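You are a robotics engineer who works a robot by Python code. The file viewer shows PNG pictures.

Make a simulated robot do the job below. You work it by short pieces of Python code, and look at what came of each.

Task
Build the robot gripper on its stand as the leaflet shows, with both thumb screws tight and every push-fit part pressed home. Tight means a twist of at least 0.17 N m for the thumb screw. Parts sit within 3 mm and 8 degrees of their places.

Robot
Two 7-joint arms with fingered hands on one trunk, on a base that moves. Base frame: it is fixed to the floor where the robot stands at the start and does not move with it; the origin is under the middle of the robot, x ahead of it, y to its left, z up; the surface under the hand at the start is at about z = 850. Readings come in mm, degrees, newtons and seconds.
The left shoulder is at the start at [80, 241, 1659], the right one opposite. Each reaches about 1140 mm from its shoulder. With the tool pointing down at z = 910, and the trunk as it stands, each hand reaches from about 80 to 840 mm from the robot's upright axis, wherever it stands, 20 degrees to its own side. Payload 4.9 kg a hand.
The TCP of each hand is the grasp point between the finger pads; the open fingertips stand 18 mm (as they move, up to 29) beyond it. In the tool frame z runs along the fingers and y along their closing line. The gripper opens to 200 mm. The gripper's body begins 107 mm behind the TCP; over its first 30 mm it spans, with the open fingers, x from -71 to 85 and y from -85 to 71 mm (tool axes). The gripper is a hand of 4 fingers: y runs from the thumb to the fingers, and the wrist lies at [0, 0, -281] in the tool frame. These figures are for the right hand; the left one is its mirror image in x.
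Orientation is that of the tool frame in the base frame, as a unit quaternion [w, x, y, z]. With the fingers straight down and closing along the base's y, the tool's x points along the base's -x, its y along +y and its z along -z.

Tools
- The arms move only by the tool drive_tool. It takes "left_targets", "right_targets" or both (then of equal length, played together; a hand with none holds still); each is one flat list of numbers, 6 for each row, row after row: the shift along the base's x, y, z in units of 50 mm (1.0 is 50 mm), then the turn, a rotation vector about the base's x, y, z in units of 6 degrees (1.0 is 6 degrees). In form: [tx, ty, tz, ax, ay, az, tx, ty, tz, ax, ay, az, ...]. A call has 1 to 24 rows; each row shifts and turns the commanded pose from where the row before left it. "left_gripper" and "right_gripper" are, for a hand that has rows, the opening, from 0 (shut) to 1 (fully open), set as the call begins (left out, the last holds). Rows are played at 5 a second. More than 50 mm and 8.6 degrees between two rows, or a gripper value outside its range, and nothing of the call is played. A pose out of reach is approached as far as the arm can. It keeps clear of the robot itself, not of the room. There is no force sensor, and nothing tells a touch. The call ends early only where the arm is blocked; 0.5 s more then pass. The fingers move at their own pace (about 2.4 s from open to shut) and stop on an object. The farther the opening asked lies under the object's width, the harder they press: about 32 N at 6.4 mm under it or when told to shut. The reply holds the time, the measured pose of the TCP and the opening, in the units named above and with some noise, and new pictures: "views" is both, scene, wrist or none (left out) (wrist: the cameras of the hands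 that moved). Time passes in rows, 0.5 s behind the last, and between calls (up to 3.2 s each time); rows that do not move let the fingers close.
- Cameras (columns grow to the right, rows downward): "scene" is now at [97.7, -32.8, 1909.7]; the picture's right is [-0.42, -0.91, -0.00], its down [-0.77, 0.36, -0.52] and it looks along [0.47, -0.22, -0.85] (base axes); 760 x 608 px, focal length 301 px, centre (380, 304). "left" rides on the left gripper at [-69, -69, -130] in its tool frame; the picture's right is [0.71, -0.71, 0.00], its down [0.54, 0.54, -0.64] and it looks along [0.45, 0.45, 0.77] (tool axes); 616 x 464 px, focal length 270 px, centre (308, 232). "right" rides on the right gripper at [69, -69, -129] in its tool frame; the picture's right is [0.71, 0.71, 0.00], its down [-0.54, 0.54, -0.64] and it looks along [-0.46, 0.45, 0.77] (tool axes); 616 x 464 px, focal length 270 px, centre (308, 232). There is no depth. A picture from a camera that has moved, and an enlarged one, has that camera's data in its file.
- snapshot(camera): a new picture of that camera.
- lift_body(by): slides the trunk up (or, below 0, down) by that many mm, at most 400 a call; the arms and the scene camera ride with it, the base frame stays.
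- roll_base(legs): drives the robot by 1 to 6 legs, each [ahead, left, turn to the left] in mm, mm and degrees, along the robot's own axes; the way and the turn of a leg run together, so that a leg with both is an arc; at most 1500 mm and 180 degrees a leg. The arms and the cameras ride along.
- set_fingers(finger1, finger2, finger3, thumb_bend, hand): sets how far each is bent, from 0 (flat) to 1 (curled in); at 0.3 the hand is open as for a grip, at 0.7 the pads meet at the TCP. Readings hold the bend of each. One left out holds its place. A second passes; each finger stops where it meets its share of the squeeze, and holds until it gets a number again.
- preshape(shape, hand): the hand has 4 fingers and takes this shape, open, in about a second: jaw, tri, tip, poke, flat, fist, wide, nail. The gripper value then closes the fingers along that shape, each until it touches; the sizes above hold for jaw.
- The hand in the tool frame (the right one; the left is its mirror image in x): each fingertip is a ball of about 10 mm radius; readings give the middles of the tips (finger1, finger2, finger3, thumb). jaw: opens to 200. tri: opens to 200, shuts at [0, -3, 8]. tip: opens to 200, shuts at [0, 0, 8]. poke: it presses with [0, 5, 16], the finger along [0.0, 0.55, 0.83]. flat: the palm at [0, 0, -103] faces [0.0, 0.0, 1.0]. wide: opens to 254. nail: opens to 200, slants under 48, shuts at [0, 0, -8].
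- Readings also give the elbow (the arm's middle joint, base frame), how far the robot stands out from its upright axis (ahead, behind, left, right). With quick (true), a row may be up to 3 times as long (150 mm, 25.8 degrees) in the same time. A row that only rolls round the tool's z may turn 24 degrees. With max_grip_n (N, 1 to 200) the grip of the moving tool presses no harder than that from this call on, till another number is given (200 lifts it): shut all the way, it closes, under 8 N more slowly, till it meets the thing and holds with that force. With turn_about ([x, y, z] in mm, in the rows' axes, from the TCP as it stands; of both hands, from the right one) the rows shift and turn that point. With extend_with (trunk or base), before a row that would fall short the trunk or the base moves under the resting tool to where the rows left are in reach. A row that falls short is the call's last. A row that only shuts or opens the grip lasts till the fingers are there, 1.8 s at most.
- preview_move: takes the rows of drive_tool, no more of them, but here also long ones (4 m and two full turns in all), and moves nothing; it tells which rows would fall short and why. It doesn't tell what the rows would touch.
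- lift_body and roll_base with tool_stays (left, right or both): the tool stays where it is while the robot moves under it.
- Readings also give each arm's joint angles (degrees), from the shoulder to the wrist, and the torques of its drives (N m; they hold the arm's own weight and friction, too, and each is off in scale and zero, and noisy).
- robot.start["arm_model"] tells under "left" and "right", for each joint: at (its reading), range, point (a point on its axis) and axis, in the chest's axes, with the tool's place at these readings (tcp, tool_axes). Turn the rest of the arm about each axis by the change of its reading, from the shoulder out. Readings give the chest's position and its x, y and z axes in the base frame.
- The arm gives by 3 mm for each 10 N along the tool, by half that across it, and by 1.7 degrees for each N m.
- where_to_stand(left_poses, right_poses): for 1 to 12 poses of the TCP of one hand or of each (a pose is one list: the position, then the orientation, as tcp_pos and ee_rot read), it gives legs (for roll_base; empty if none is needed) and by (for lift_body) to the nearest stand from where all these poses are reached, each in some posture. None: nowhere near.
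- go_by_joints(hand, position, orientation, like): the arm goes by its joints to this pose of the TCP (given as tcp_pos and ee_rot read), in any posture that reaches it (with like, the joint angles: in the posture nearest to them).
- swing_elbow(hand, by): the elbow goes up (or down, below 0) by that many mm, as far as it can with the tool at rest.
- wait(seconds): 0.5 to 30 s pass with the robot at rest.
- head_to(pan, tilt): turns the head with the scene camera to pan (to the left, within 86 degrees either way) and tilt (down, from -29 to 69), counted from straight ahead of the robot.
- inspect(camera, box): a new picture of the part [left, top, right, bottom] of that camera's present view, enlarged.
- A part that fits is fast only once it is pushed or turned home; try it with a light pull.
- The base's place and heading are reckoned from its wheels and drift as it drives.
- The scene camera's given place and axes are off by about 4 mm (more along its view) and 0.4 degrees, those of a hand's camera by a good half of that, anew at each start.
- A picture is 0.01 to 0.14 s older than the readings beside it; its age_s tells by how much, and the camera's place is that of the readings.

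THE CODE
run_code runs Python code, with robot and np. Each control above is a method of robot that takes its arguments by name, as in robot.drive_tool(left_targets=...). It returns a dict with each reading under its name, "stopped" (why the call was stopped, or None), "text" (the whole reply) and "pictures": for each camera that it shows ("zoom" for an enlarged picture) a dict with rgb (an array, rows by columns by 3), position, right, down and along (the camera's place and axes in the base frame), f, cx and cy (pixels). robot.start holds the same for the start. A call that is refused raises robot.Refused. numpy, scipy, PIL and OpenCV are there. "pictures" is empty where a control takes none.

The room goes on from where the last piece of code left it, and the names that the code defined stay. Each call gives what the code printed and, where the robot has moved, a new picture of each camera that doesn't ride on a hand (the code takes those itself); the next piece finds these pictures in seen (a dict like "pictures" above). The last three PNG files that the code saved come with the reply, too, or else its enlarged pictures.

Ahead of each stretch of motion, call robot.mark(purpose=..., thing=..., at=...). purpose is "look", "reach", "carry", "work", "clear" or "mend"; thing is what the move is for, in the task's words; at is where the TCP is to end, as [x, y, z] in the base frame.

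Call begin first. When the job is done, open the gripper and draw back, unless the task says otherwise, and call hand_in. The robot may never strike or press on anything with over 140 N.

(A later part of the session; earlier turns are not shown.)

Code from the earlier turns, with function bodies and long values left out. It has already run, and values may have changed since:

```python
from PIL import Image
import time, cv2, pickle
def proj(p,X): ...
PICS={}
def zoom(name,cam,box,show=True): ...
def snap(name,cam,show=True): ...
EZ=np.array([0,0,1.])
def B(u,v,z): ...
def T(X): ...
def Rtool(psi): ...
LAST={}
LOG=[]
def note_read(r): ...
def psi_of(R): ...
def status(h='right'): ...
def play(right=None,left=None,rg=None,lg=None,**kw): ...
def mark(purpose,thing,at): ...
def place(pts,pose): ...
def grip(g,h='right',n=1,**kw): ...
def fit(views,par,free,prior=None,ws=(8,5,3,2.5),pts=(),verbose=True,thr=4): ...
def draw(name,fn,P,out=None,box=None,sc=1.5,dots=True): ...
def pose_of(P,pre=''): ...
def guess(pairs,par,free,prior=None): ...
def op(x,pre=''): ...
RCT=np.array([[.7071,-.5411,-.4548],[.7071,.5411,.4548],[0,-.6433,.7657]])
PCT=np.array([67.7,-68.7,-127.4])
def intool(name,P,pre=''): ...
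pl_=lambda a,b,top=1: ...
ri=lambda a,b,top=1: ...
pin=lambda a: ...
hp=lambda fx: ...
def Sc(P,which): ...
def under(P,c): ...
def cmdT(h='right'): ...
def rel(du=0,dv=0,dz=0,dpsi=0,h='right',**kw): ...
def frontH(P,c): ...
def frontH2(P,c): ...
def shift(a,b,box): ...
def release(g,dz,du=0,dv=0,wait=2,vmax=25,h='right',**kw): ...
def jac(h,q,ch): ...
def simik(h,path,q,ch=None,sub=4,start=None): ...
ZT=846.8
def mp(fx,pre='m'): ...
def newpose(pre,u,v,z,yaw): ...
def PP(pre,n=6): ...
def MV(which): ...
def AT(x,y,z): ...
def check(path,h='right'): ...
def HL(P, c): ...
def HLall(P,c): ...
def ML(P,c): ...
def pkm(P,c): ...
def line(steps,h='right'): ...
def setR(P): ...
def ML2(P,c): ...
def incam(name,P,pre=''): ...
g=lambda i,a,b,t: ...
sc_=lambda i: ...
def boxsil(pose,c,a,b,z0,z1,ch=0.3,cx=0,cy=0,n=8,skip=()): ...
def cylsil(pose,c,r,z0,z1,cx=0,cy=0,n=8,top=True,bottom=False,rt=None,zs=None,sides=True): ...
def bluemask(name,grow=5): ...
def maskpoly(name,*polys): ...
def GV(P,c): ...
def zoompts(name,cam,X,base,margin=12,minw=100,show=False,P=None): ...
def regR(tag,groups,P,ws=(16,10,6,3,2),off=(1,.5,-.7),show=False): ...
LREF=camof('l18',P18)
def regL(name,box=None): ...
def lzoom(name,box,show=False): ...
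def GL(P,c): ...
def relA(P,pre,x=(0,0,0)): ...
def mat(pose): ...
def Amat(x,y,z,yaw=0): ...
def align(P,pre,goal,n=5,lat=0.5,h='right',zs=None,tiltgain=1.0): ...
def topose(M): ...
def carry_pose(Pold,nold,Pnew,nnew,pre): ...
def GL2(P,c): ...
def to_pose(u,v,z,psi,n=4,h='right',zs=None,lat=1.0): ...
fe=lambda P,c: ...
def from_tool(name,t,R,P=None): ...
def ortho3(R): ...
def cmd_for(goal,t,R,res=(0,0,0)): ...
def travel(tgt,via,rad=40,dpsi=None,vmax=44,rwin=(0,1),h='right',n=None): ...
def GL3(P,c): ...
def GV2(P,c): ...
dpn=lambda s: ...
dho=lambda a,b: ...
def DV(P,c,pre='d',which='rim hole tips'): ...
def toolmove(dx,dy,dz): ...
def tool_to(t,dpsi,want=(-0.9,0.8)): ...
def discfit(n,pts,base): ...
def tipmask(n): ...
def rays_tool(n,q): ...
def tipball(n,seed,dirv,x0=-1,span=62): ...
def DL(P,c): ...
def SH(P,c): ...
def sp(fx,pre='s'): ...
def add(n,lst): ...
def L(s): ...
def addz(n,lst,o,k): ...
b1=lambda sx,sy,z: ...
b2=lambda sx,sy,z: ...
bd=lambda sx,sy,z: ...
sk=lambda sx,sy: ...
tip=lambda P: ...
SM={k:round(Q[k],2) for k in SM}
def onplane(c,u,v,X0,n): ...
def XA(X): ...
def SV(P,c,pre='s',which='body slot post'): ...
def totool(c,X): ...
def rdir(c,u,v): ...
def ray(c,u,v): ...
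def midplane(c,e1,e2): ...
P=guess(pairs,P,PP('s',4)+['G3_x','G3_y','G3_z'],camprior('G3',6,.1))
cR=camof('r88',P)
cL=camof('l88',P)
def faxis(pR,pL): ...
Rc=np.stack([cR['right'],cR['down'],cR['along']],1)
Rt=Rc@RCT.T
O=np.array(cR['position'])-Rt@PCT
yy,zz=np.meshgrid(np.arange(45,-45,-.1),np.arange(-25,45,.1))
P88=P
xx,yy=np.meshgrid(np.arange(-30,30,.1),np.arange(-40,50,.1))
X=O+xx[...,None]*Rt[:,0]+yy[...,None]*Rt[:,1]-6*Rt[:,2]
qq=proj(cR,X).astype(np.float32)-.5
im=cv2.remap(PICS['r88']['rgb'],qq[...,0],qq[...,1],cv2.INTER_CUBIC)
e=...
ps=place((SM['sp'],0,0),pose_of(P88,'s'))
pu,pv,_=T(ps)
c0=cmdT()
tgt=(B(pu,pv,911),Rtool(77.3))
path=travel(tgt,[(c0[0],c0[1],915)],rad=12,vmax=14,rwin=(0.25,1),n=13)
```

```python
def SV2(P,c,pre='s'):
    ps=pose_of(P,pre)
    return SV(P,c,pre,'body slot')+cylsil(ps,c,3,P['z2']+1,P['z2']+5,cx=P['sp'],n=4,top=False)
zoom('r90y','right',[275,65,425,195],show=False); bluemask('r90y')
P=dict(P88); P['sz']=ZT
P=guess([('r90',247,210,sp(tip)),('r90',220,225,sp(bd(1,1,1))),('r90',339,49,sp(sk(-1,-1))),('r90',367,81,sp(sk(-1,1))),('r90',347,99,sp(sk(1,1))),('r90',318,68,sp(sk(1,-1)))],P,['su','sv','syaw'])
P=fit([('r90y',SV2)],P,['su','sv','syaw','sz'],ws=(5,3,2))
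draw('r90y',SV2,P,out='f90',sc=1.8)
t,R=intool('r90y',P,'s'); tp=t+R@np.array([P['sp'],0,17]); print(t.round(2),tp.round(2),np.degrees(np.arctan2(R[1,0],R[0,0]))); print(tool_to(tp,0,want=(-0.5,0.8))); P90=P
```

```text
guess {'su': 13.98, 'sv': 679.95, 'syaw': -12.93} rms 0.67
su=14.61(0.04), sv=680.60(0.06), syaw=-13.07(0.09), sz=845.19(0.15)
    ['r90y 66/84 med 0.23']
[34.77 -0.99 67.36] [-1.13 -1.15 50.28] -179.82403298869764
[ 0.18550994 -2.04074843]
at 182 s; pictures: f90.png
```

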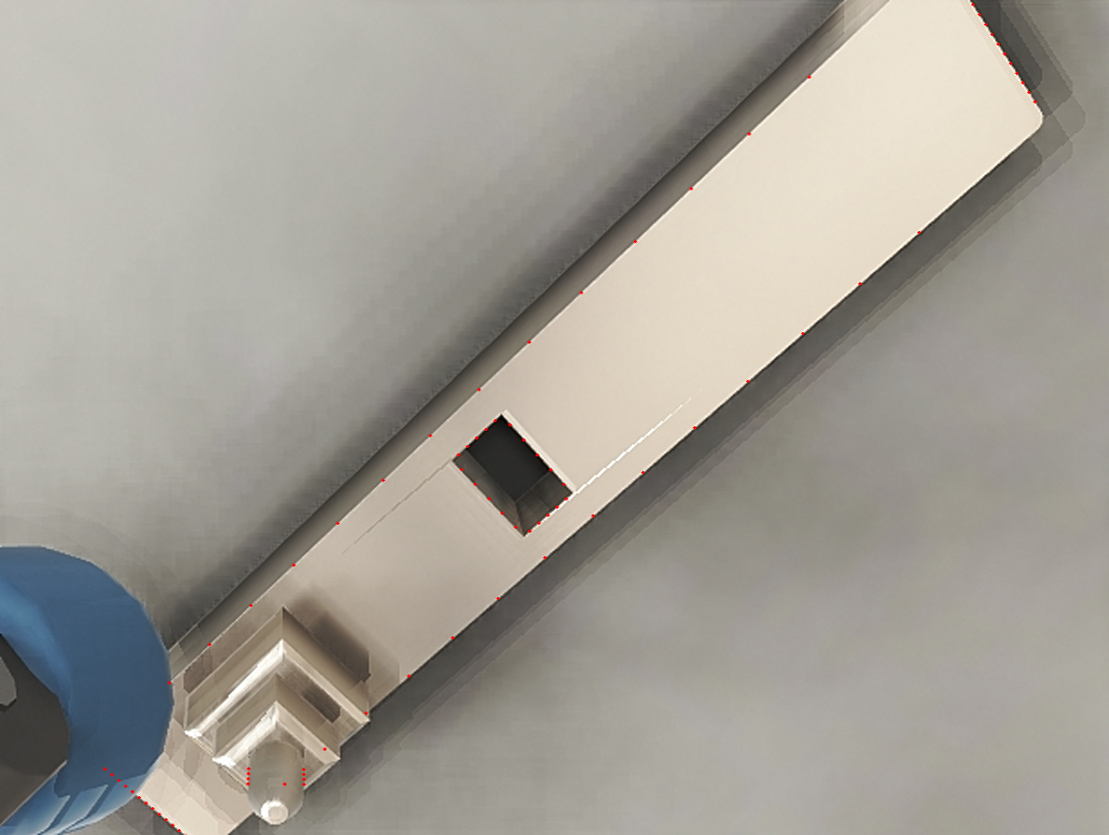

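```python
c0=cmdT(); d=tool_to(tp,0,want=(-0.5,0.8))
r=play(right=to_pose(c0[0]+d[0],c0[1]+d[1],873.2,77.1,n=5,lat=0.5)); status()
r=grip(0,n=3,max_grip_n=20); status()
zoom('r91','right',[270,80,450,260]); bluemask('r91')
q=proj(LREF|{'f':270,'cx':308,'cy':232},B(40,672,868))
lzoom('l91',[q[0]-45,q[1]-28,q[0]+25,q[1]+24],show=True)
```

```text
right t=183.7 T [ 51.  669.8 873.3] psi 76.69 tilt [-0.05 -0.25] | cmd [ 50.9 670.4 873.2] psi 77.10 err [ 0.1 -0.7  0.1] gap 37.5 stop None
   tips [[143.2, -0.4, -9.3], [0.0, 29.7, 8.3], [-146.2, 0.0, -12.3], [0.4, -28.9, 7.7]] q [-43.2, 12.7, 66.5, 90.5, -11.5, -95.6, 16.3] tau [-0.42, 11.46, -2.42, 11.84, -0.04, -0.16, -0.02]
right t=185.6 T [ 51.  669.8 873.6] psi 76.69 tilt [-0.14 -0.18] | cmd [ 50.9 670.4 873.2] psi 77.10 err [ 0.  -0.6  0.4] gap 11.6 stop None
   tips [[134.6, 0.7, -3.2], [-0.5, 15.0, 7.6], [-136.4, -0.2, -6.4], [0.4, -14.9, 8.1]] q [-43.4, 12.6, 66.5, 90.7, -11.4, -95.6, 16.4] tau [-0.38, 11.16, -2.51, 10.63, -0.11, -0.41, -0.02]
    left shift [-1.58  0.8   1.  ]
at 186 s; pictures: scene, r91.png, l91.png
```

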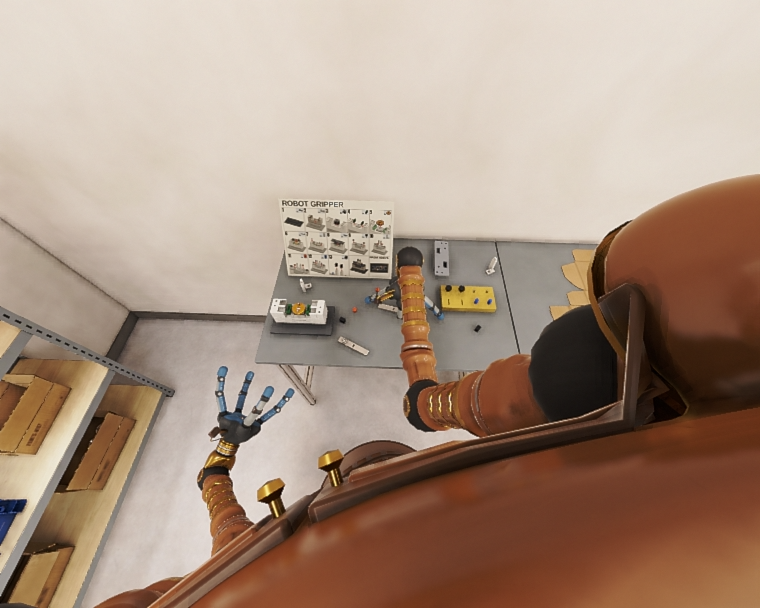

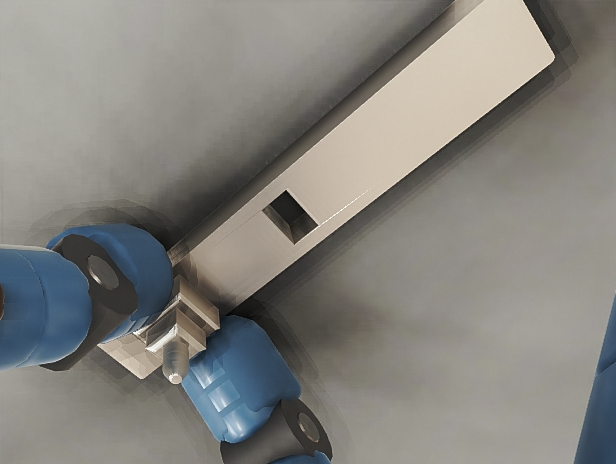

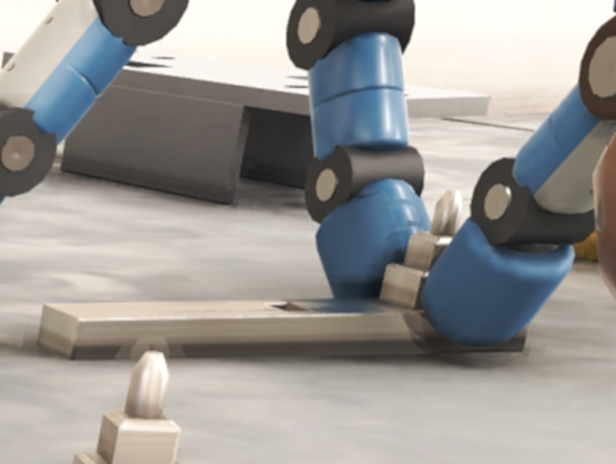

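```python
mark('carry','slider',AT(36,13.5,85))
r=robot.set_fingers(finger1=0,finger3=0,hand='right'); note_read(r); status()
r=play(right=line([(0,0,3),(0,0,5),(0,0,4)])); status()
zoom('r92','right',[270,80,450,260]); bluemask('r92')
lzoom('l92',[q[0]-45,q[1]-28,q[0]+25,q[1]+24],show=True)
```

```text
right t=186.5 T [ 51.  669.8 873.5] psi 76.69 tilt [-0.14 -0.18] | cmd [ 50.9 670.4 873.2] psi 77.10 err [ 0.  -0.6  0.3] gap 133.8 stop None
   tips [[145.8, -0.6, -14.1], [-0.5, 15.0, 7.6], [-139.2, 0.8, -9.6], [0.4, -14.9, 8.1]] q [-43.4, 12.6, 66.5, 90.7, -11.4, -95.6, 16.4] tau [-0.13, 11.42, -2.5, 10.75, -0.05, -0.44, -0.05]
right t=187.5 T [ 50.1 669.2 885.4] psi 76.80 tilt [-0.14 -0.18] | cmd [ 50.9 670.4 885.2] psi 77.10 err [-0.9 -1.3  0.2] gap 134.6 stop None
   tips [[146.8, -0.4, -14.9], [-0.5, 15.0, 7.6], [-139.2, 0.8, -9.6], [0.4, -14.9, 8.1]] q [-44.5, 13.1, 67.8, 92.4, -12.1, -97.2, 15.8] tau [0.52, 12.38, -2.98, 11.66, -0.27, -0.29, -0.04]
    left shift [-1.74  0.5   1.  ]
at 188 s; pictures: scene, r92.png, l92.png
```

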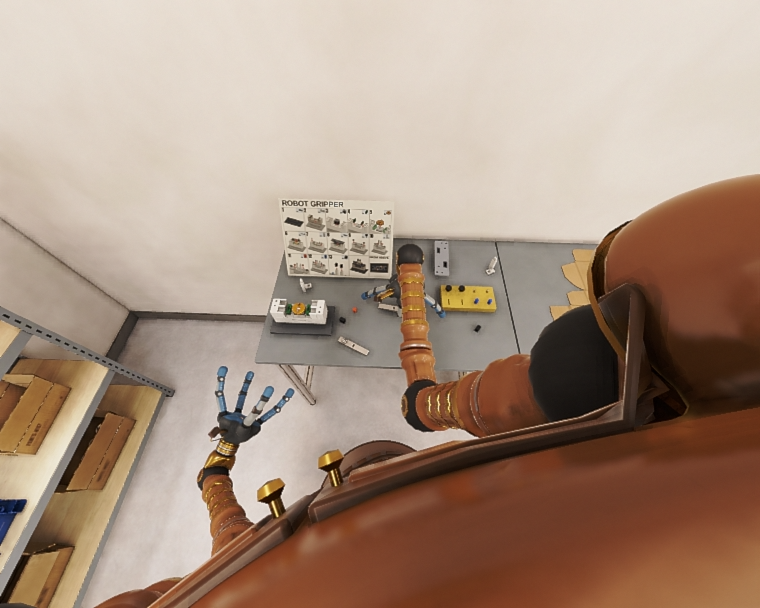

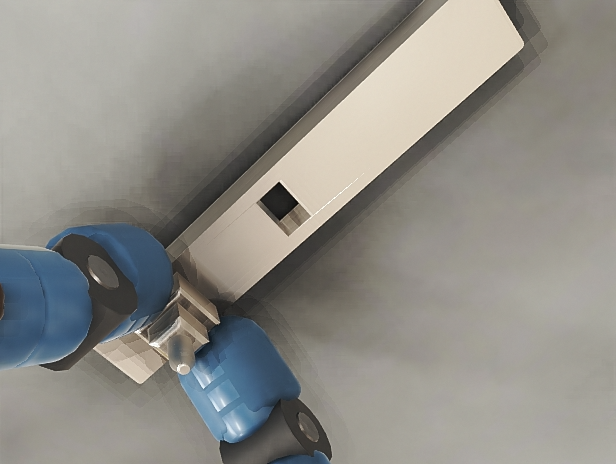

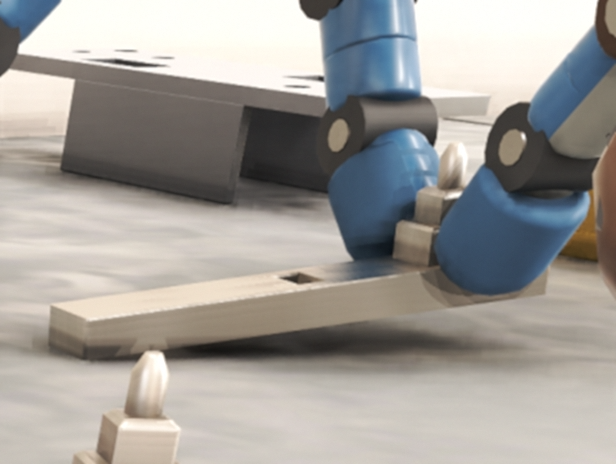

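```python
seen_=set()
for e in LOG:
    if isinstance(e,dict) and e.get('right_shape')=='fingers':
        k=(e['right_bend'][0],e['right_bend'][2])
        if k not in seen_: seen_.add(k); print(e['time_s'],e['right_bend'],e['right_fingertips'][0],e['right_fingertips'][2])
P=dict(P90); P.update(su=14,sv=679,sz=853,sry=-7.)
prs=[('r92',185,369,sp(tip)),('r92',139,385,sp(bd(1,1,1))),('r92',280,181,sp(sk(-1,-1))),('r92',311,217,sp(sk(-1,1))),('r92',289,236,sp(sk(1,1))),('r92',257,202,sp(sk(1,-1))),('r92',524,45,sp(bd(-1,1,1)))]
P=guess(prs,P,PP('s'))
P=fit([('r92',SV2)],P,PP('s'),ws=(4,3,2)); draw('r92',SV2,P,out='f92',sc=1.5)
t,R=intool('r92',P,'s'); print(t.round(2),R.round(3))
for x in((58,0,10.2),(36,0,17),(36,0,37),(-58,0,0)): print(x,(t+R@np.array(x)).round(2))
P92=P
```

```text
68.1 [0.5, 0.7, 0.5, 0.7] [58.3, 0.0, 13.5] [-56.8, 0.1, 15.1]
72.5 [0.51, 0.7, 0.51, 0.69] [55.1, 0.0, 13.8] [-55.1, -0.1, 13.2]
73.7 [0.63, 0.7, 0.63, 0.69] [26.7, 0.5, 10.7] [-25.6, 0.5, 10.6]
75.0 [0.62, 0.47, 0.63, 0.32] [26.7, 0.5, 10.7] [-23.6, 0.1, 9.6]
80.2 [0.63, 0.3, 0.64, 0.09] [26.7, 0.5, 10.7] [-23.6, 0.1, 9.6]
81.8 [0.56, 0.2, 0.57, 0.09] [43.6, 0.2, 8.9] [-42.5, 0.2, 8.1]
83.1 [0.56, 0.2, 0.56, 0.09] [44.8, 0.1, 8.7] [-43.4, 0.1, 7.8]
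84.4 [0.71, 0.2, 0.71, 0.09] [11.2, 0.5, 5.9] [-11.4, 0.0, 5.5]
85.9 [0.72, 0.2, 0.72, 0.09] [6.5, 0.0, 4.1] [-7.8, 0.3, 3.7]
101.0 [0.45, 0.7, 0.48, 0.68] [69.1, 0.2, 17.9] [-62.3, -0.2, 14.8]
103.5 [0.64, 0.47, 0.64, 0.32] [24.6, 0.2, 9.0] [-25.2, -0.8, 9.3]
112.7 [0.64, 0.27, 0.63, 0.09] [25.9, 0.1, 8.1] [-25.2, -0.8, 9.3]
116.2 [0.69, 0.15, 0.69, 0.09] [15.2, 0.5, 5.3] [-14.1, 0.7, 6.1]
186.5 [0.0, 0.68, 0.03, 0.67] [145.8, -0.6, -14.1] [-139.2, 0.8, -9.6]
guess {'su': 15.22, 'sv': 677.92, 'sz': 853.67, 'syaw': -14.14, 'srx': -0.59, 'sry': -7.45} rms 0.42
su=15.27(0.06), sv=678.18(0.15), sz=853.45(0.14), syaw=-13.88(0.17), srx=0.15(0.56), sry=-6.84(0.23)
    ['r92 68/84 med 0.19']
[33.86  0.04 33.92] [[-0.993 -0.013  0.12 ]
 [-0.013  1.    -0.003]
 [-0.12  -0.004 -0.993]]
(58, 0, 10.2) [-22.48  -0.76  16.84]
(36, 0, 17) [ 0.17 -0.49 12.72]
(36, 0, 37) [ 2.57 -0.54 -7.13]
(-58, 0, 0) [91.43  0.82 40.88]
at 188 s; pictures: f92.png
```

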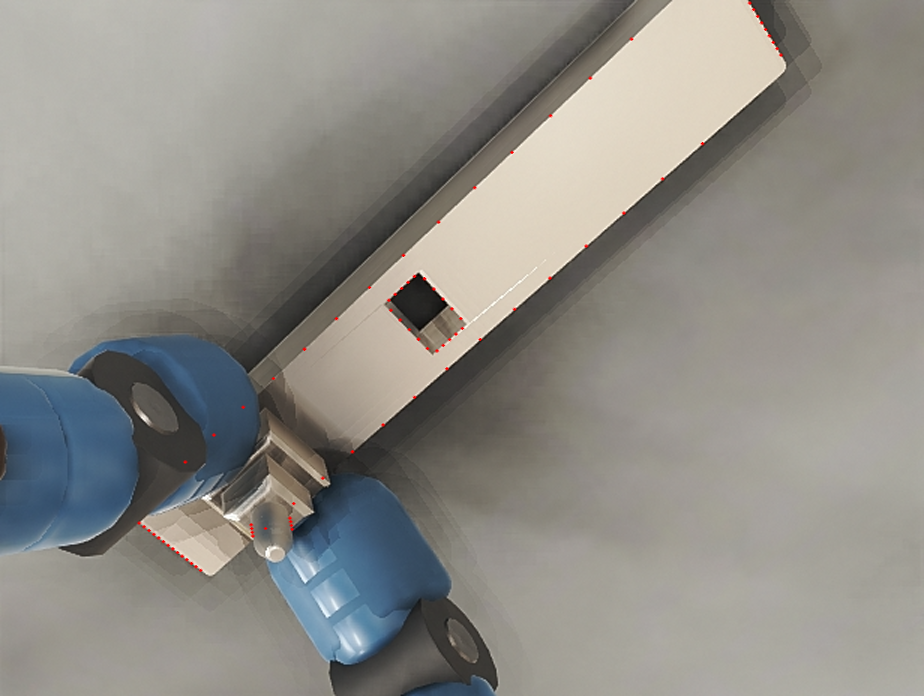

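```python
mark('mend','slider',(50.9,670.4,873.2))
for i in range(3):
    r=robot.set_fingers(finger3=0.57,hand='right'); note_read(r); print(r['right_bend'],r['right_fingertips'][2])
    if r['right_bend'][2]>0.55: break
r=play(right=line([(0,0,-5),(0,0,-4.5),(0,0,-2.7)])); status()
r=robot.set_fingers(finger3=0.63,hand='right'); note_read(r); status(); print(r['right_bend'])
zoom('r93','right',[250,90,450,280]); bluemask('r93')
lzoom('l93',[q[0]-40,q[1]-28,q[0]+30,q[1]+24],show=True)
```

```text
[0.0, 0.68, 0.31, 0.67] [-106.7, 0.4, 8.1]
[0.0, 0.68, 0.44, 0.67] [-72.5, 0.6, 12.9]
[0.0, 0.68, 0.55, 0.67] [-47.5, 0.4, 9.3]
right t=191.7 T [ 50.5 669.4 874.7] psi 76.69 tilt [-0.14 -0.18] | cmd [ 50.9 670.4 873. ] psi 77.10 err [-0.4 -1.   1.7] gap 133.5 stop None
   tips [[146.3, -0.1, -14.3], [0.2, 14.4, 8.0], [-44.3, 0.4, 8.6], [0.4, -14.9, 8.1]] q [-44.2, 13.0, 67.7, 90.8, -11.9, -95.7, 16.0] tau [-0.16, 11.36, -2.53, 10.92, 0.1, -0.08, -0.08]
right t=192.6 T [ 50.7 669.4 874.6] psi 76.69 tilt [-0.14 -0.18] | cmd [ 50.9 670.4 873. ] psi 77.10 err [-0.2 -1.   1.6] gap 133.5 stop None
   tips [[146.3, -0.1, -14.3], [0.5, 14.0, 8.0], [-31.4, -0.5, 9.1], [0.4, -14.9, 8.1]] q [-44.2, 12.9, 67.7, 90.8, -11.9, -95.6, 16.0] tau [0.28, 11.03, -2.2, 10.83, -0.27, -0.29, -0.05]
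[0.0, 0.68, 0.61, 0.67]
    left shift [-1.04  0.63  1.  ]
at 193 s; pictures: scene, r93.png, l93.png
```

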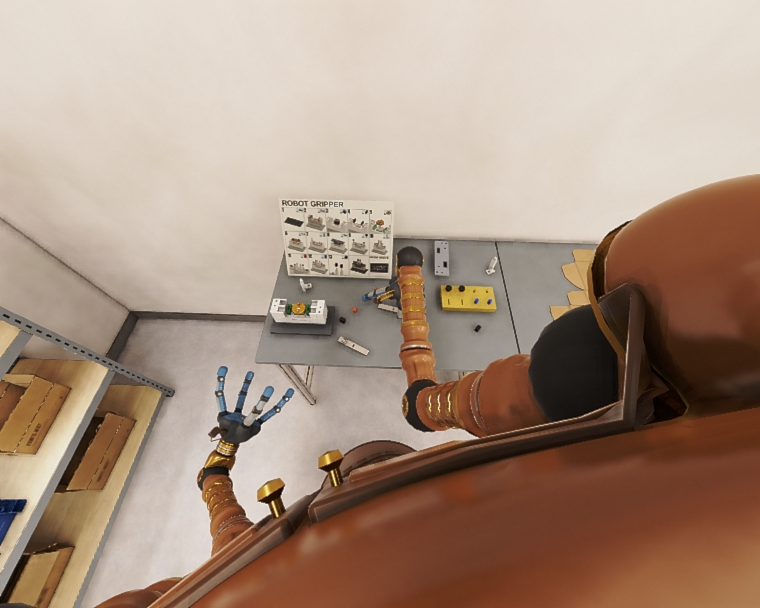

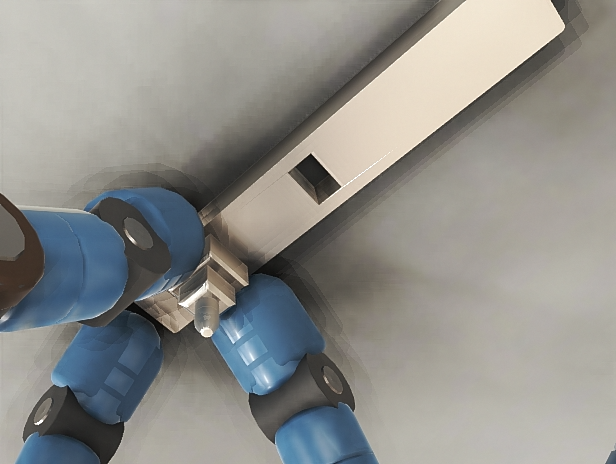

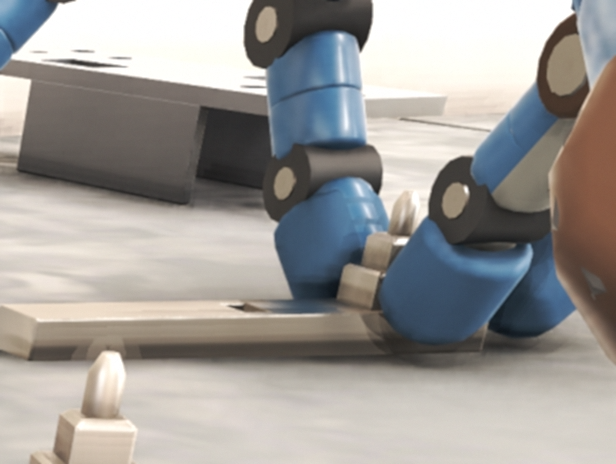

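```python
r=robot.set_fingers(finger3=0.635,hand='right'); note_read(r); status(); print(r['right_bend'])
mark('carry','slider',AT(36,13.5,92))
r=play(right=line([(0,0,4),(0,0,6),(0,0,6)])); status()
zoom('r94','right',[250,90,450,280]); bluemask('r94')
lzoom('l94',[q[0]-45,q[1]-28,q[0]+25,q[1]+24],show=True)
```

```text
right t=193.5 T [ 51.  669.3 874.6] psi 76.69 tilt [-0.14 -0.18] | cmd [ 50.9 670.4 873. ] psi 77.10 err [ 0.1 -1.1  1.6] gap 133.5 stop None
   tips [[146.3, -0.1, -14.3], [0.5, 14.0, 8.0], [-26.4, -0.2, 8.1], [0.4, -14.9, 8.1]] q [-44.2, 12.9, 67.7, 90.8, -11.9, -95.7, 16.0] tau [0.11, 11.53, -2.59, 10.9, -0.17, -0.24, -0.02]
[0.0, 0.68, 0.63, 0.67]
right t=194.4 T [ 50.4 669.8 889.3] psi 76.80 tilt [-0.14 -0.18] | cmd [ 50.9 670.4 889. ] psi 77.10 err [-0.5 -0.6  0.3] gap 133.5 stop None
   tips [[146.3, -0.1, -14.3], [0.5, 14.0, 8.0], [-29.9, -0.2, 9.7], [0.4, -14.9, 8.1]] q [-44.3, 12.9, 67.4, 92.9, -11.9, -97.7, 15.9] tau [0.47, 12.45, -2.98, 11.82, -0.17, -0.18, -0.07]
    left shift [-1.79  1.09  1.  ]
at 194 s; pictures: scene, r94.png, l94.png
```

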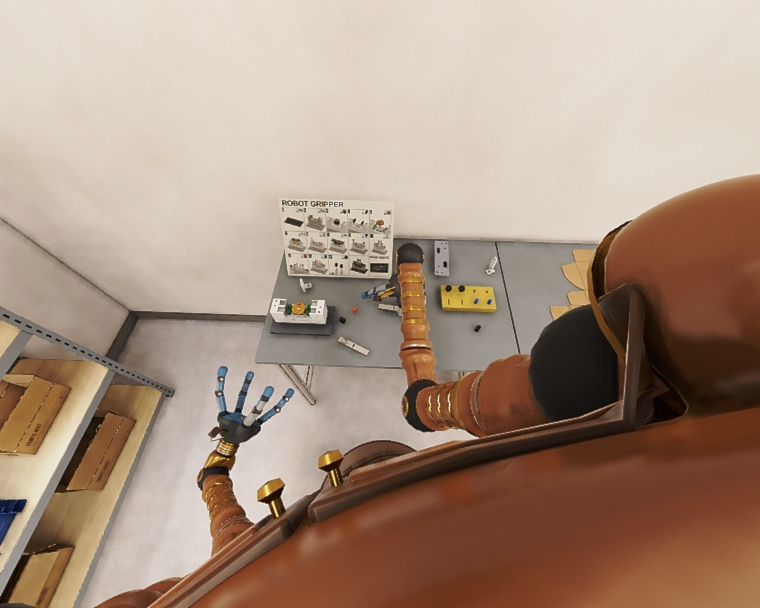

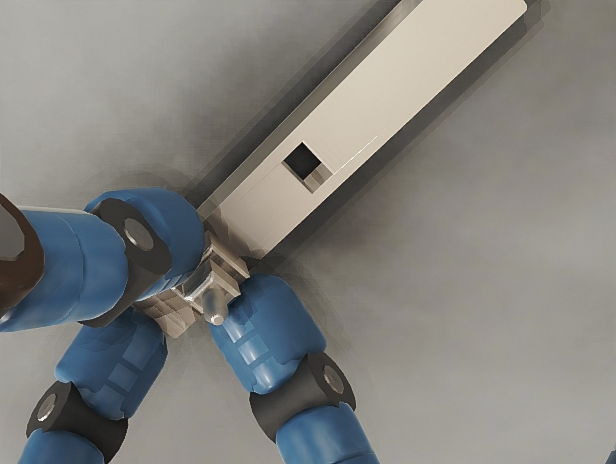

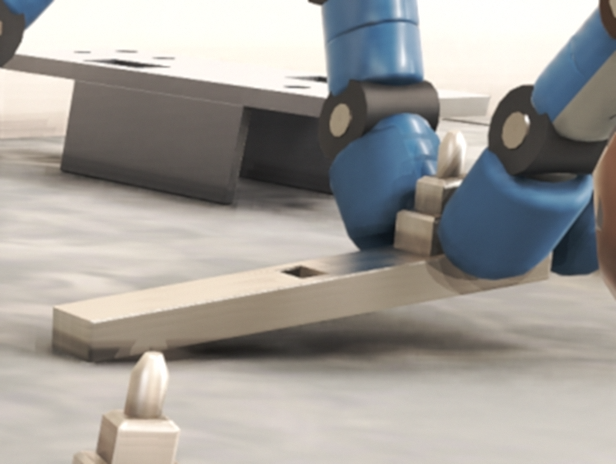

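```python
P=dict(P92); P['sz']+=3; P['sry']=-9.
prs=[('r94',217,319,sp(tip)),('r94',176,340,sp(bd(1,1,1))),('r94',304,141,sp(sk(-1,-1))),('r94',334,173,sp(sk(-1,1))),('r94',312,192,sp(sk(1,1))),('r94',281,162,sp(sk(1,-1))),('r94',527,10,sp(bd(-1,1,1)))]
P=guess(prs,P,PP('s'))
P=fit([('r94',SV2)],P,PP('s'),ws=(4,3,2))
t,R=intool('r94',P,'s'); print(t.round(2),R.round(3))
for x in((58,0,10.2),(36,0,17),(36,0,37),(-58,0,0)): print(x,(t+R@np.array(x)).round(2))
P94=P
zoom('r95','right',[262,180,352,260])
lzoom('l95',[q[0]-4,q[1]-14,q[0]+24,q[1]+7],show=True)
zoom('s95','scene',[372,292,412,324])
print(LAST['right_joint torques'])
```

```text
guess {'su': 16.28, 'sv': 678.3, 'sz': 854.81, 'syaw': -13.18, 'srx': 0.38, 'sry': -9.11} rms 1.09
su=17.02(0.89), sv=679.13(1.09), sz=853.31(1.88), syaw=-13.45(0.58), srx=1.96(2.50), sry=-9.91(1.20)
    ['r94 49/84 med 0.23']
[33.09  0.51 37.62] [[-0.985  0.001  0.173]
 [-0.005  0.999 -0.034]
 [-0.173 -0.034 -0.984]]
(58, 0, 10.2) [-22.26  -0.16  17.54]
(36, 0, 17) [ 0.58 -0.27 14.65]
(36, 0, 37) [ 4.04 -0.95 -5.04]
(-58, 0, 0) [90.2   0.82 47.65]
    left shift [-1.79  1.1   1.  ]
[0.47, 12.45, -2.98, 11.82, -0.17, -0.18, -0.07]
at 194 s; pictures: r95.png, l95.png, s95.png
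```

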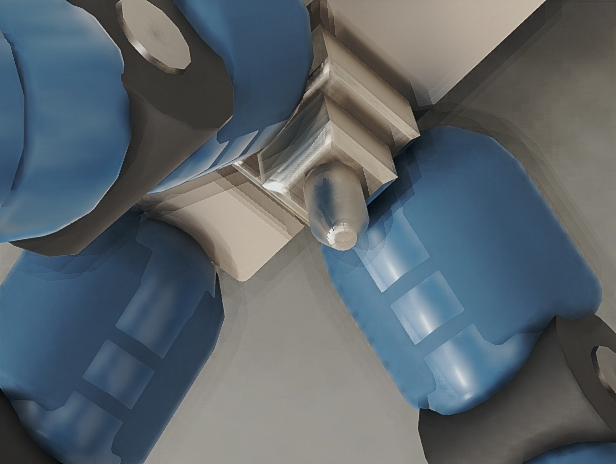

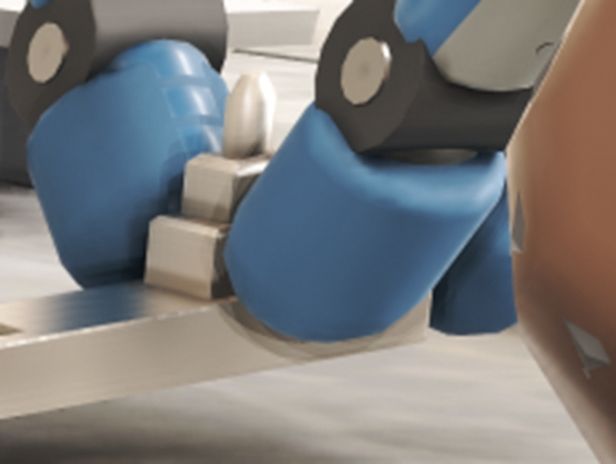

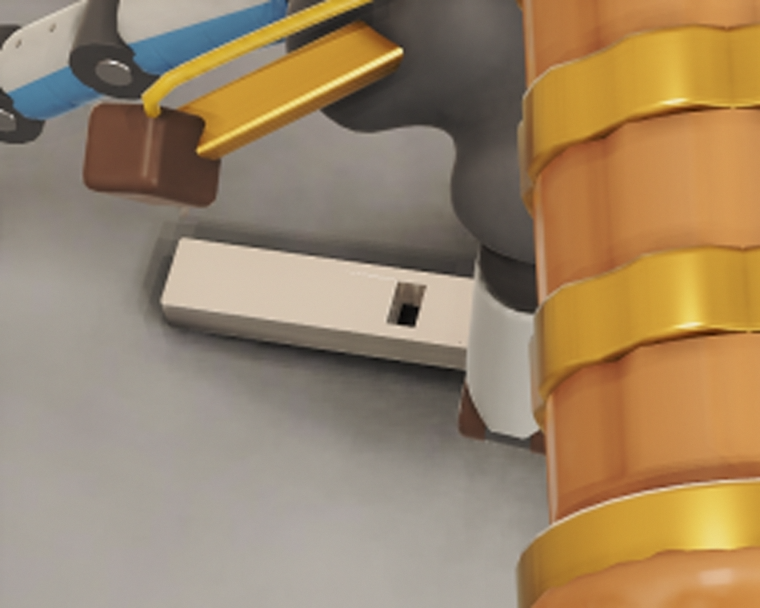

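```python
mark('mend','slider',(19.4,678.5,868.5))
r=play(right=line([(0,0,-6),(0,0,-6),(0,0,-3.6)])); status()
r=play(right=line([(0,0,0),(0,0,0),(0,0,8),(0,0,16),(0,0,16),(0,0,6)]),rg=0.19); status()
tgt=(B(19.4,678.5,908),Rtool(31.7))
path=travel(tgt,[],vmax=14,n=10); check(path)
r=robot.preshape(shape='jaw',hand='right'); note_read(r); status()
zoom('s96','scene',[360,285,420,335])
```

```text
right t=195.3 T [ 51.5 668.7 874.7] psi 76.80 tilt [-0.21 -0.27] | cmd [ 50.9 670.4 873.4] psi 77.10 err [ 0.6 -1.7  1.3] gap 133.5 stop None
   tips [[146.3, -0.1, -14.3], [0.5, 14.0, 8.0], [-26.7, 0.3, 8.0], [0.4, -14.9, 8.1]] q [-43.9, 12.8, 67.3, 90.9, -11.7, -95.8, 16.1] tau [0.08, 10.66, -2.37, 11.12, -0.14, -0.34, -0.08]
right t=197.8 T [ 51.7 670.2 920.4] psi 76.80 tilt [-0.09  0.07] | cmd [ 50.9 670.4 919.4] psi 77.10 err [ 0.7 -0.2  1. ] gap 38.8 stop None
   tips [[146.3, -0.1, -14.3], [0.0, 28.9, 7.6], [-145.9, 0.0, -13.1], [-0.2, -27.6, 8.4]] q [-43.6, 13.3, 66.2, 96.7, -12.3, -101.7, 15.5] tau [0.36, 12.4, -3.01, 11.29, -0.19, -0.26, -0.07]
rows 10 q end [-49.  21.  75.  93. -21. -98.  57.] min margin [ 58.  80.  72.  51. 143.  13. 115.] max step 4.8 leaf 42.0
right t=198.7 T [ 51.4 670.1 919.9] psi 76.90 tilt [0. 0.] | cmd [ 50.9 670.4 919.4] psi 77.10 err [ 0.5 -0.4  0.5] gap 188.0 stop None
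   tips [[109.4, 0.2, 8.3], [-0.3, 108.3, 8.8], [-111.0, 0.5, 8.0], [-0.1, -109.4, 8.2]] q [-43.5, 13.4, 66.2, 96.6, -12.4, -101.8, 15.5] tau [0.07, 12.41, -2.66, 11.49, -0.12, -0.22, -0.04]
at 199 s; pictures: scene, s96.png
```

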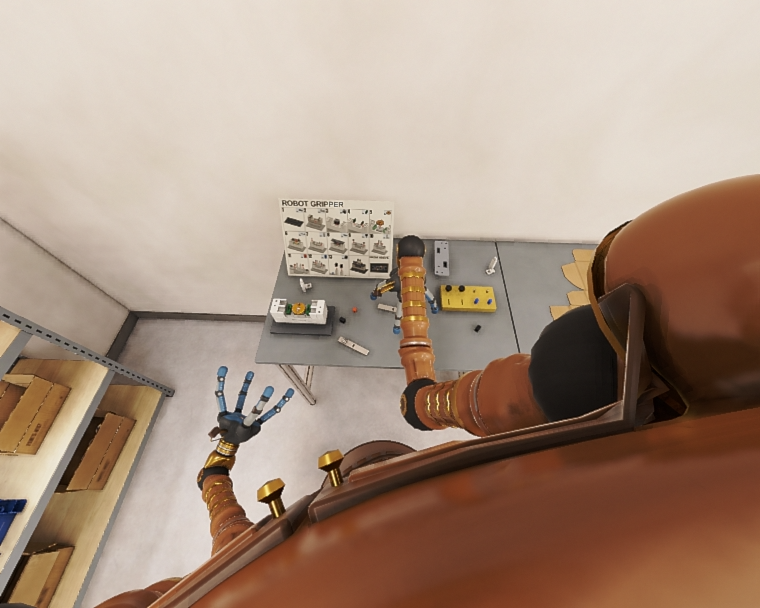

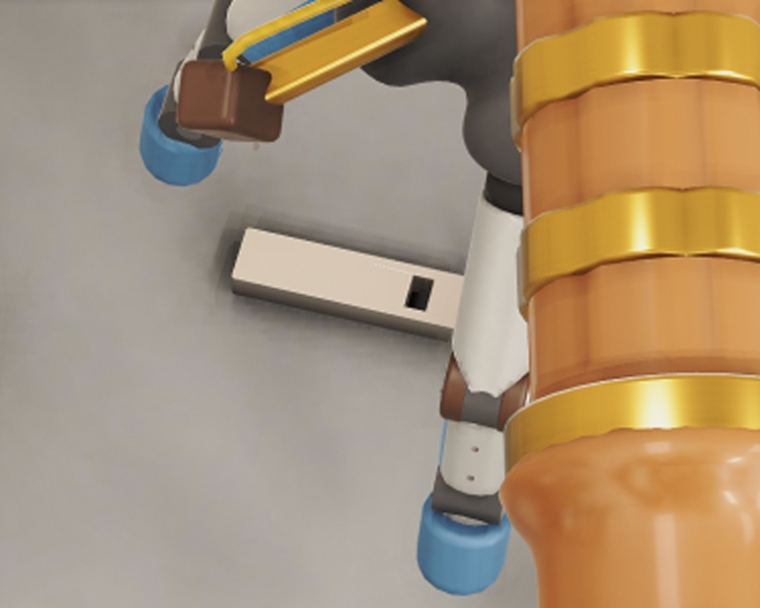

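```python
tgt=(B(19.4,678.5,911),Rtool(31.7))
path=travel(tgt,[],vmax=14,n=10)
r=play(right=path,rg=0.28); status()
snap('r97','right'); zoom('r97y','right',[220,90,400,260]); bluemask('r97y')
```

```text
right t=201.4 T [ 18.6 678.2 910.7] psi 31.59 tilt [ 0.21 -0.14] | cmd [ 19.4 678.5 911. ] psi 31.70 err [-0.8 -0.3 -0.3] gap 60.0 stop None
   tips [[38.6, -0.8, 8.0], [-0.2, 37.8, 8.8], [-38.9, -0.5, 8.1], [0.2, -41.5, 8.0]] q [-49.0, 21.5, 76.0, 92.9, -21.1, -97.8, 56.4] tau [-0.13, 13.6, -5.16, 11.17, -0.07, -0.16, -0.07]
at 201 s; pictures: scene, r97.png, r97y.png
```

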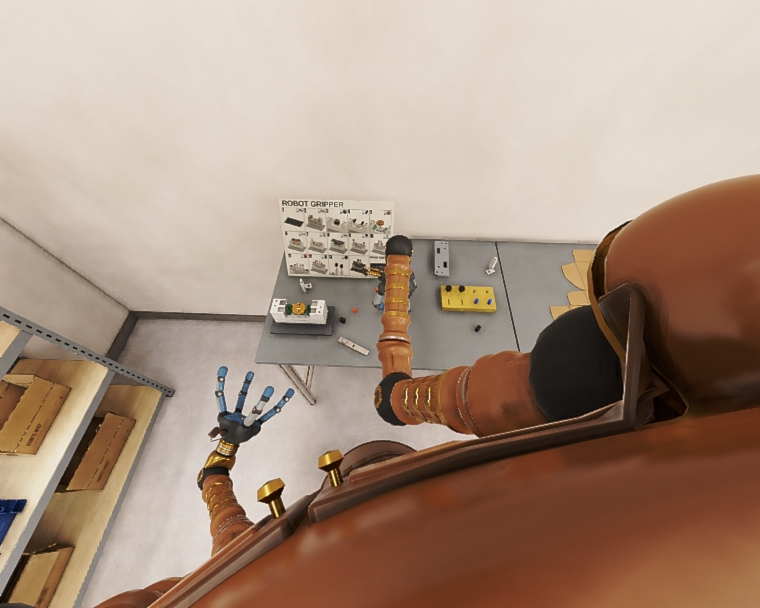

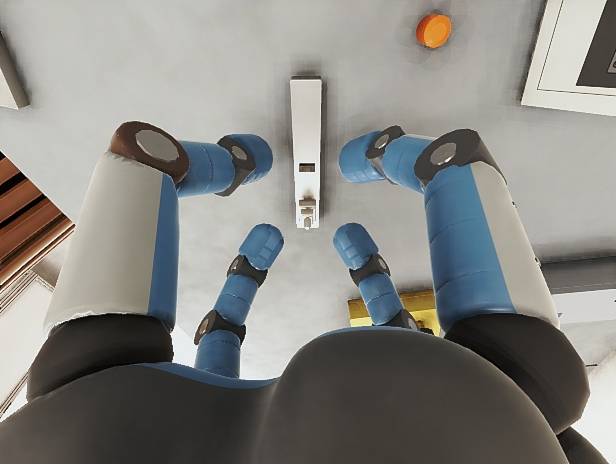

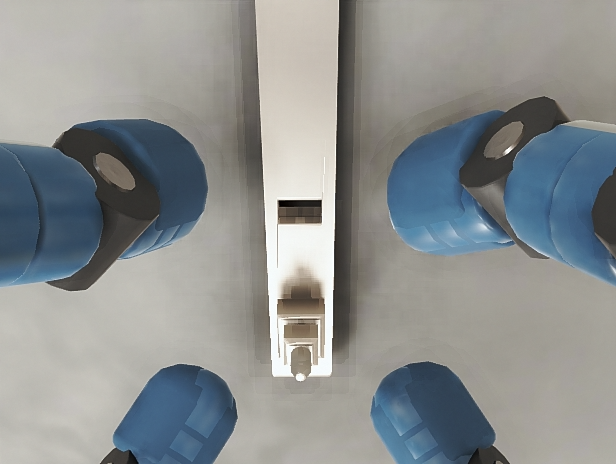

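```python
zoom('r97x','right',[215,65,400,240],show=False); bluemask('r97x')
P=dict(P90); P.update(su=15,sv=679.5,syaw=-13.3,sz=845.5)
P=guess([('r97y',300,377,sp(tip)),('r97y',278,200,sp(sk(-1,-1))),('r97y',322,200,sp(sk(-1,1))),('r97y',322,223,sp(sk(1,1))),('r97y',278,223,sp(sk(1,-1))),('r97',290,80,sp(bd(-1,-1,1))),('r97',322,80,sp(bd(-1,1,1)))],P,['su','sv','syaw','sz'])
P=fit([('r97x',SV2)],P,['su','sv','syaw','sz'],ws=(3,2)); draw('r97x',SV2,P,out='f97',sc=1.5)
t,R=intool('r97x',P,'s'); tp=t+R@np.array([4.5,0,10]); yw=np.degrees(np.arctan2(R[1,0],R[0,0])); print(t.round(2),tp.round(2),yw); P97=P
dps=-(yw-135); d=tool_to(tp,dps,want=(-0.5,0.6)); print(dps,d)
```

```text
guess {'su': 12.45, 'sv': 680.09, 'syaw': -13.15, 'sz': 845.73} rms 0.52
su=12.63(0.08), sv=680.03(0.05), syaw=-12.86(0.10), sz=845.34(0.21)
    ['r97x 83/84 med 0.23']
[ 1.69 -3.71 67.71] [-1.49 -0.49 57.72] 134.42309456616792
0.5769054338320814 [-0.40655313 -1.42368532]
at 201 s; pictures: f97.png
```

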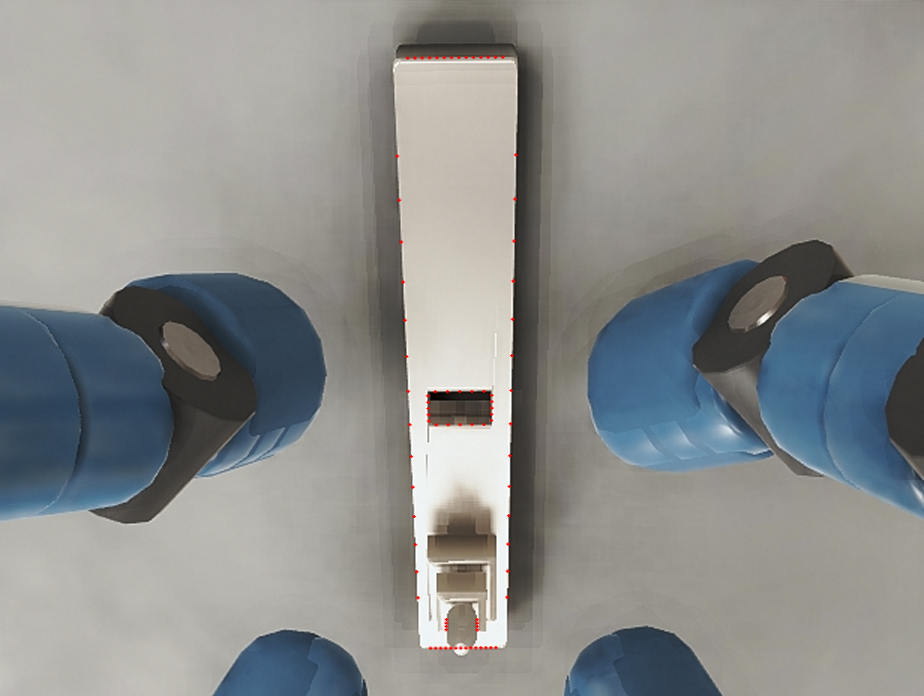

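```python
c0=cmdT()
r=play(right=to_pose(c0[0]+d[0],c0[1]+d[1],868.0,31.7+dps,n=6,lat=0.5)); status()
r=grip(0,n=3,max_grip_n=200); status()
zoom('r98','right',[215,75,400,260]); bluemask('r98')
lzoom('l98',[q[0]-45,q[1]-28,q[0]+25,q[1]+24],show=True)
```

```text
right t=202.9 T [ 17.5 677.8 869.2] psi 32.27 tilt [ 0.11 -0.2 ] | cmd [ 19.  677.1 868. ] psi 32.28 err [-1.5  0.7  1.2] gap 56.6 stop None
   tips [[36.8, 0.1, 7.6], [0.2, 36.9, 7.7], [-37.8, -0.1, 7.7], [0.2, -38.6, 8.4]] q [-48.7, 21.0, 77.0, 87.4, -20.5, -92.3, 56.6] tau [-0.21, 12.6, -4.01, 10.18, -0.39, -0.23, -0.1]
right t=204.0 T [ 17.3 677.6 869.2] psi 32.27 tilt [ 0.11 -0.2 ] | cmd [ 19.  677.1 868. ] psi 32.28 err [-1.7  0.5  1.2] gap 33.2 stop None
   tips [[26.9, -0.8, 7.4], [0.3, 27.0, 7.8], [-27.2, 0.3, 8.3], [-0.1, -24.7, 7.8]] q [-48.7, 21.0, 77.1, 87.4, -20.5, -92.3, 56.6] tau [0.59, 13.01, -4.31, 10.34, -0.46, -0.1, -0.06]
    left shift [-0.82  0.54  1.  ]
at 204 s; pictures: scene, r98.png, l98.png
```

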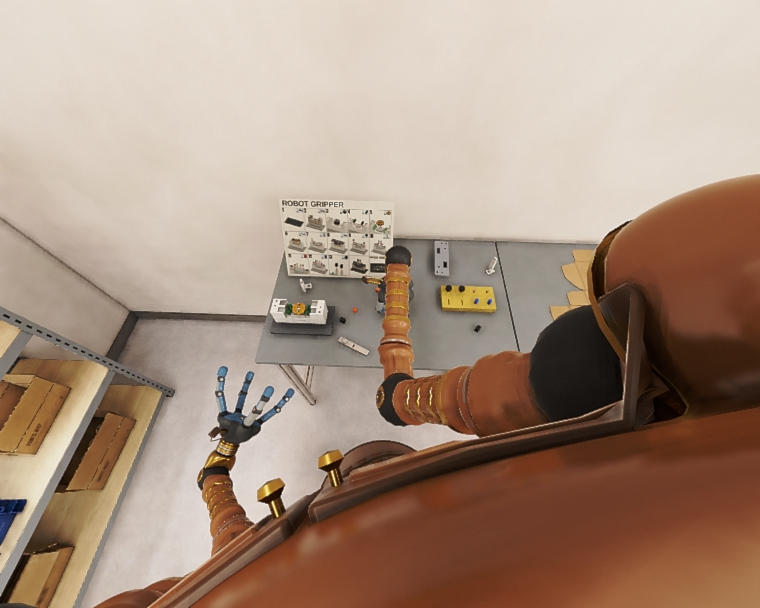

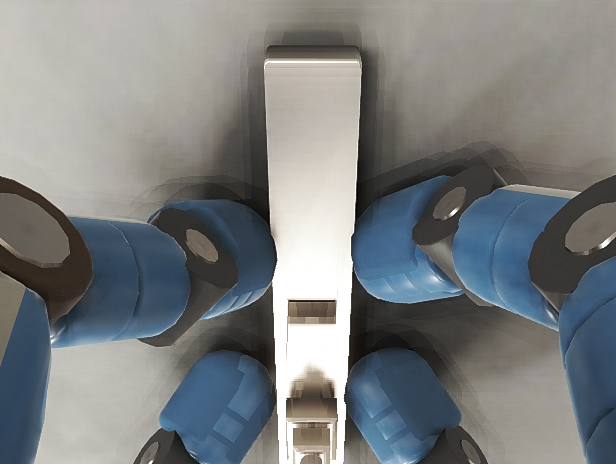

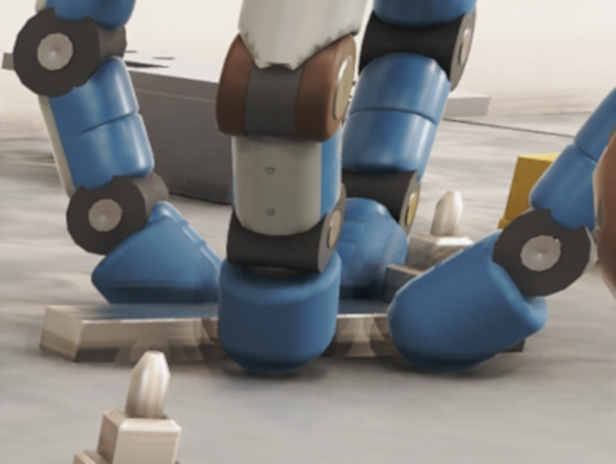

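```python
mark('carry','slider',AT(4.5,13.5,81))
r=play(right=line([(0,0,0),(0,0,0),(0,0,3),(0,0,6),(0,0,7)])); status()
zoom('r99','right',[215,75,400,270]); bluemask('r99')
lzoom('l99',[q[0]-45,q[1]-28,q[0]+25,q[1]+24],show=True)
```

```text
right t=205.5 T [ 18.2 677.2 883.3] psi 32.27 tilt [ 0.21 -0.14] | cmd [ 19.  677.1 884. ] psi 32.28 err [-0.7  0.1 -0.7] gap 27.4 stop None
   tips [[8.0, 10.8, -1.0], [-4.8, 13.6, 2.4], [-14.3, -13.8, 2.3], [-0.2, -12.3, 2.3]] q [-49.2, 21.0, 76.8, 89.5, -20.7, -94.3, 56.5] tau [-0.64, 13.97, -5.2, 11.49, -0.04, -0.23, -0.05]
    left shift [-1.55  0.66  1.  ]
at 206 s; pictures: scene, r99.png, l99.png
```

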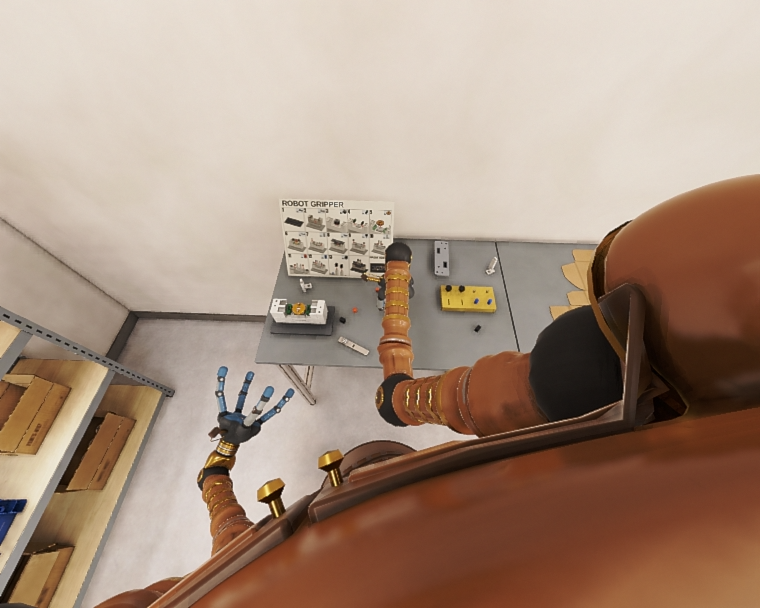

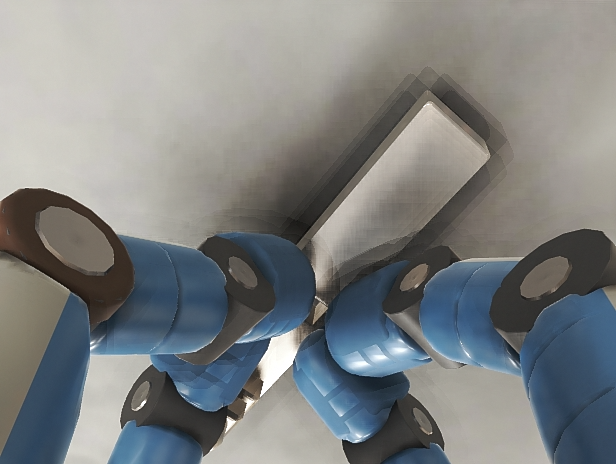

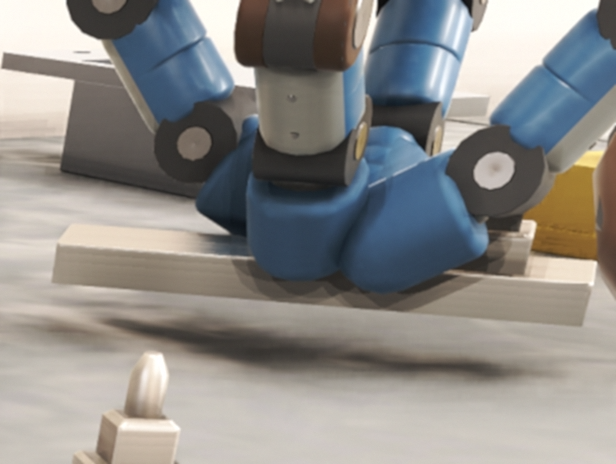

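```python
r=robot.wait(seconds=1.0); note_read(r); status()
zoom('r100','right',[215,75,400,270],show=False); bluemask('r100'); print(shift('r99','r100',(380,90,500,230)))
lzoom('l100',[q[0]-45,q[1]-28,q[0]+25,q[1]+24]); print(shift('l99','l100',(40,215,200,310)),shift('l99','l100',(500,250,600,335)),shift('l99','l100',(110,345,190,460)))
zoom('r100z','right',[250,160,370,280])
lzoom('l100z',[q[0]-22,q[1]-12,q[0]+18,q[1]+18],show=True)
zoom('s100','scene',[365,280,425,328])
```

```text
right t=206.5 T [ 18.  677.  883.7] psi 32.27 tilt [ 0.21 -0.14] | cmd [ 19.  677.1 884. ] psi 32.28 err [-1.  -0.1 -0.3] gap 27.4 stop None
   tips [[8.0, 10.8, -1.0], [-4.8, 13.6, 2.4], [-14.3, -13.8, 2.3], [-0.2, -12.3, 2.3]] q [-49.2, 21.0, 76.8, 89.6, -20.7, -94.4, 56.5] tau [-0.03, 14.3, -5.38, 11.62, -0.11, -0.19, 0.0]
[0.02 0.01 1.  ]
    left shift [-1.08  0.51  1.  ]
[ 1.85 -2.88  0.99] [ 1.92 -3.65  0.99] [ 1.14 -0.2   1.  ]
    left shift [-1.08  0.5   1.  ]
at 207 s; pictures: scene, r100z.png, l100z.png, s100.png
```

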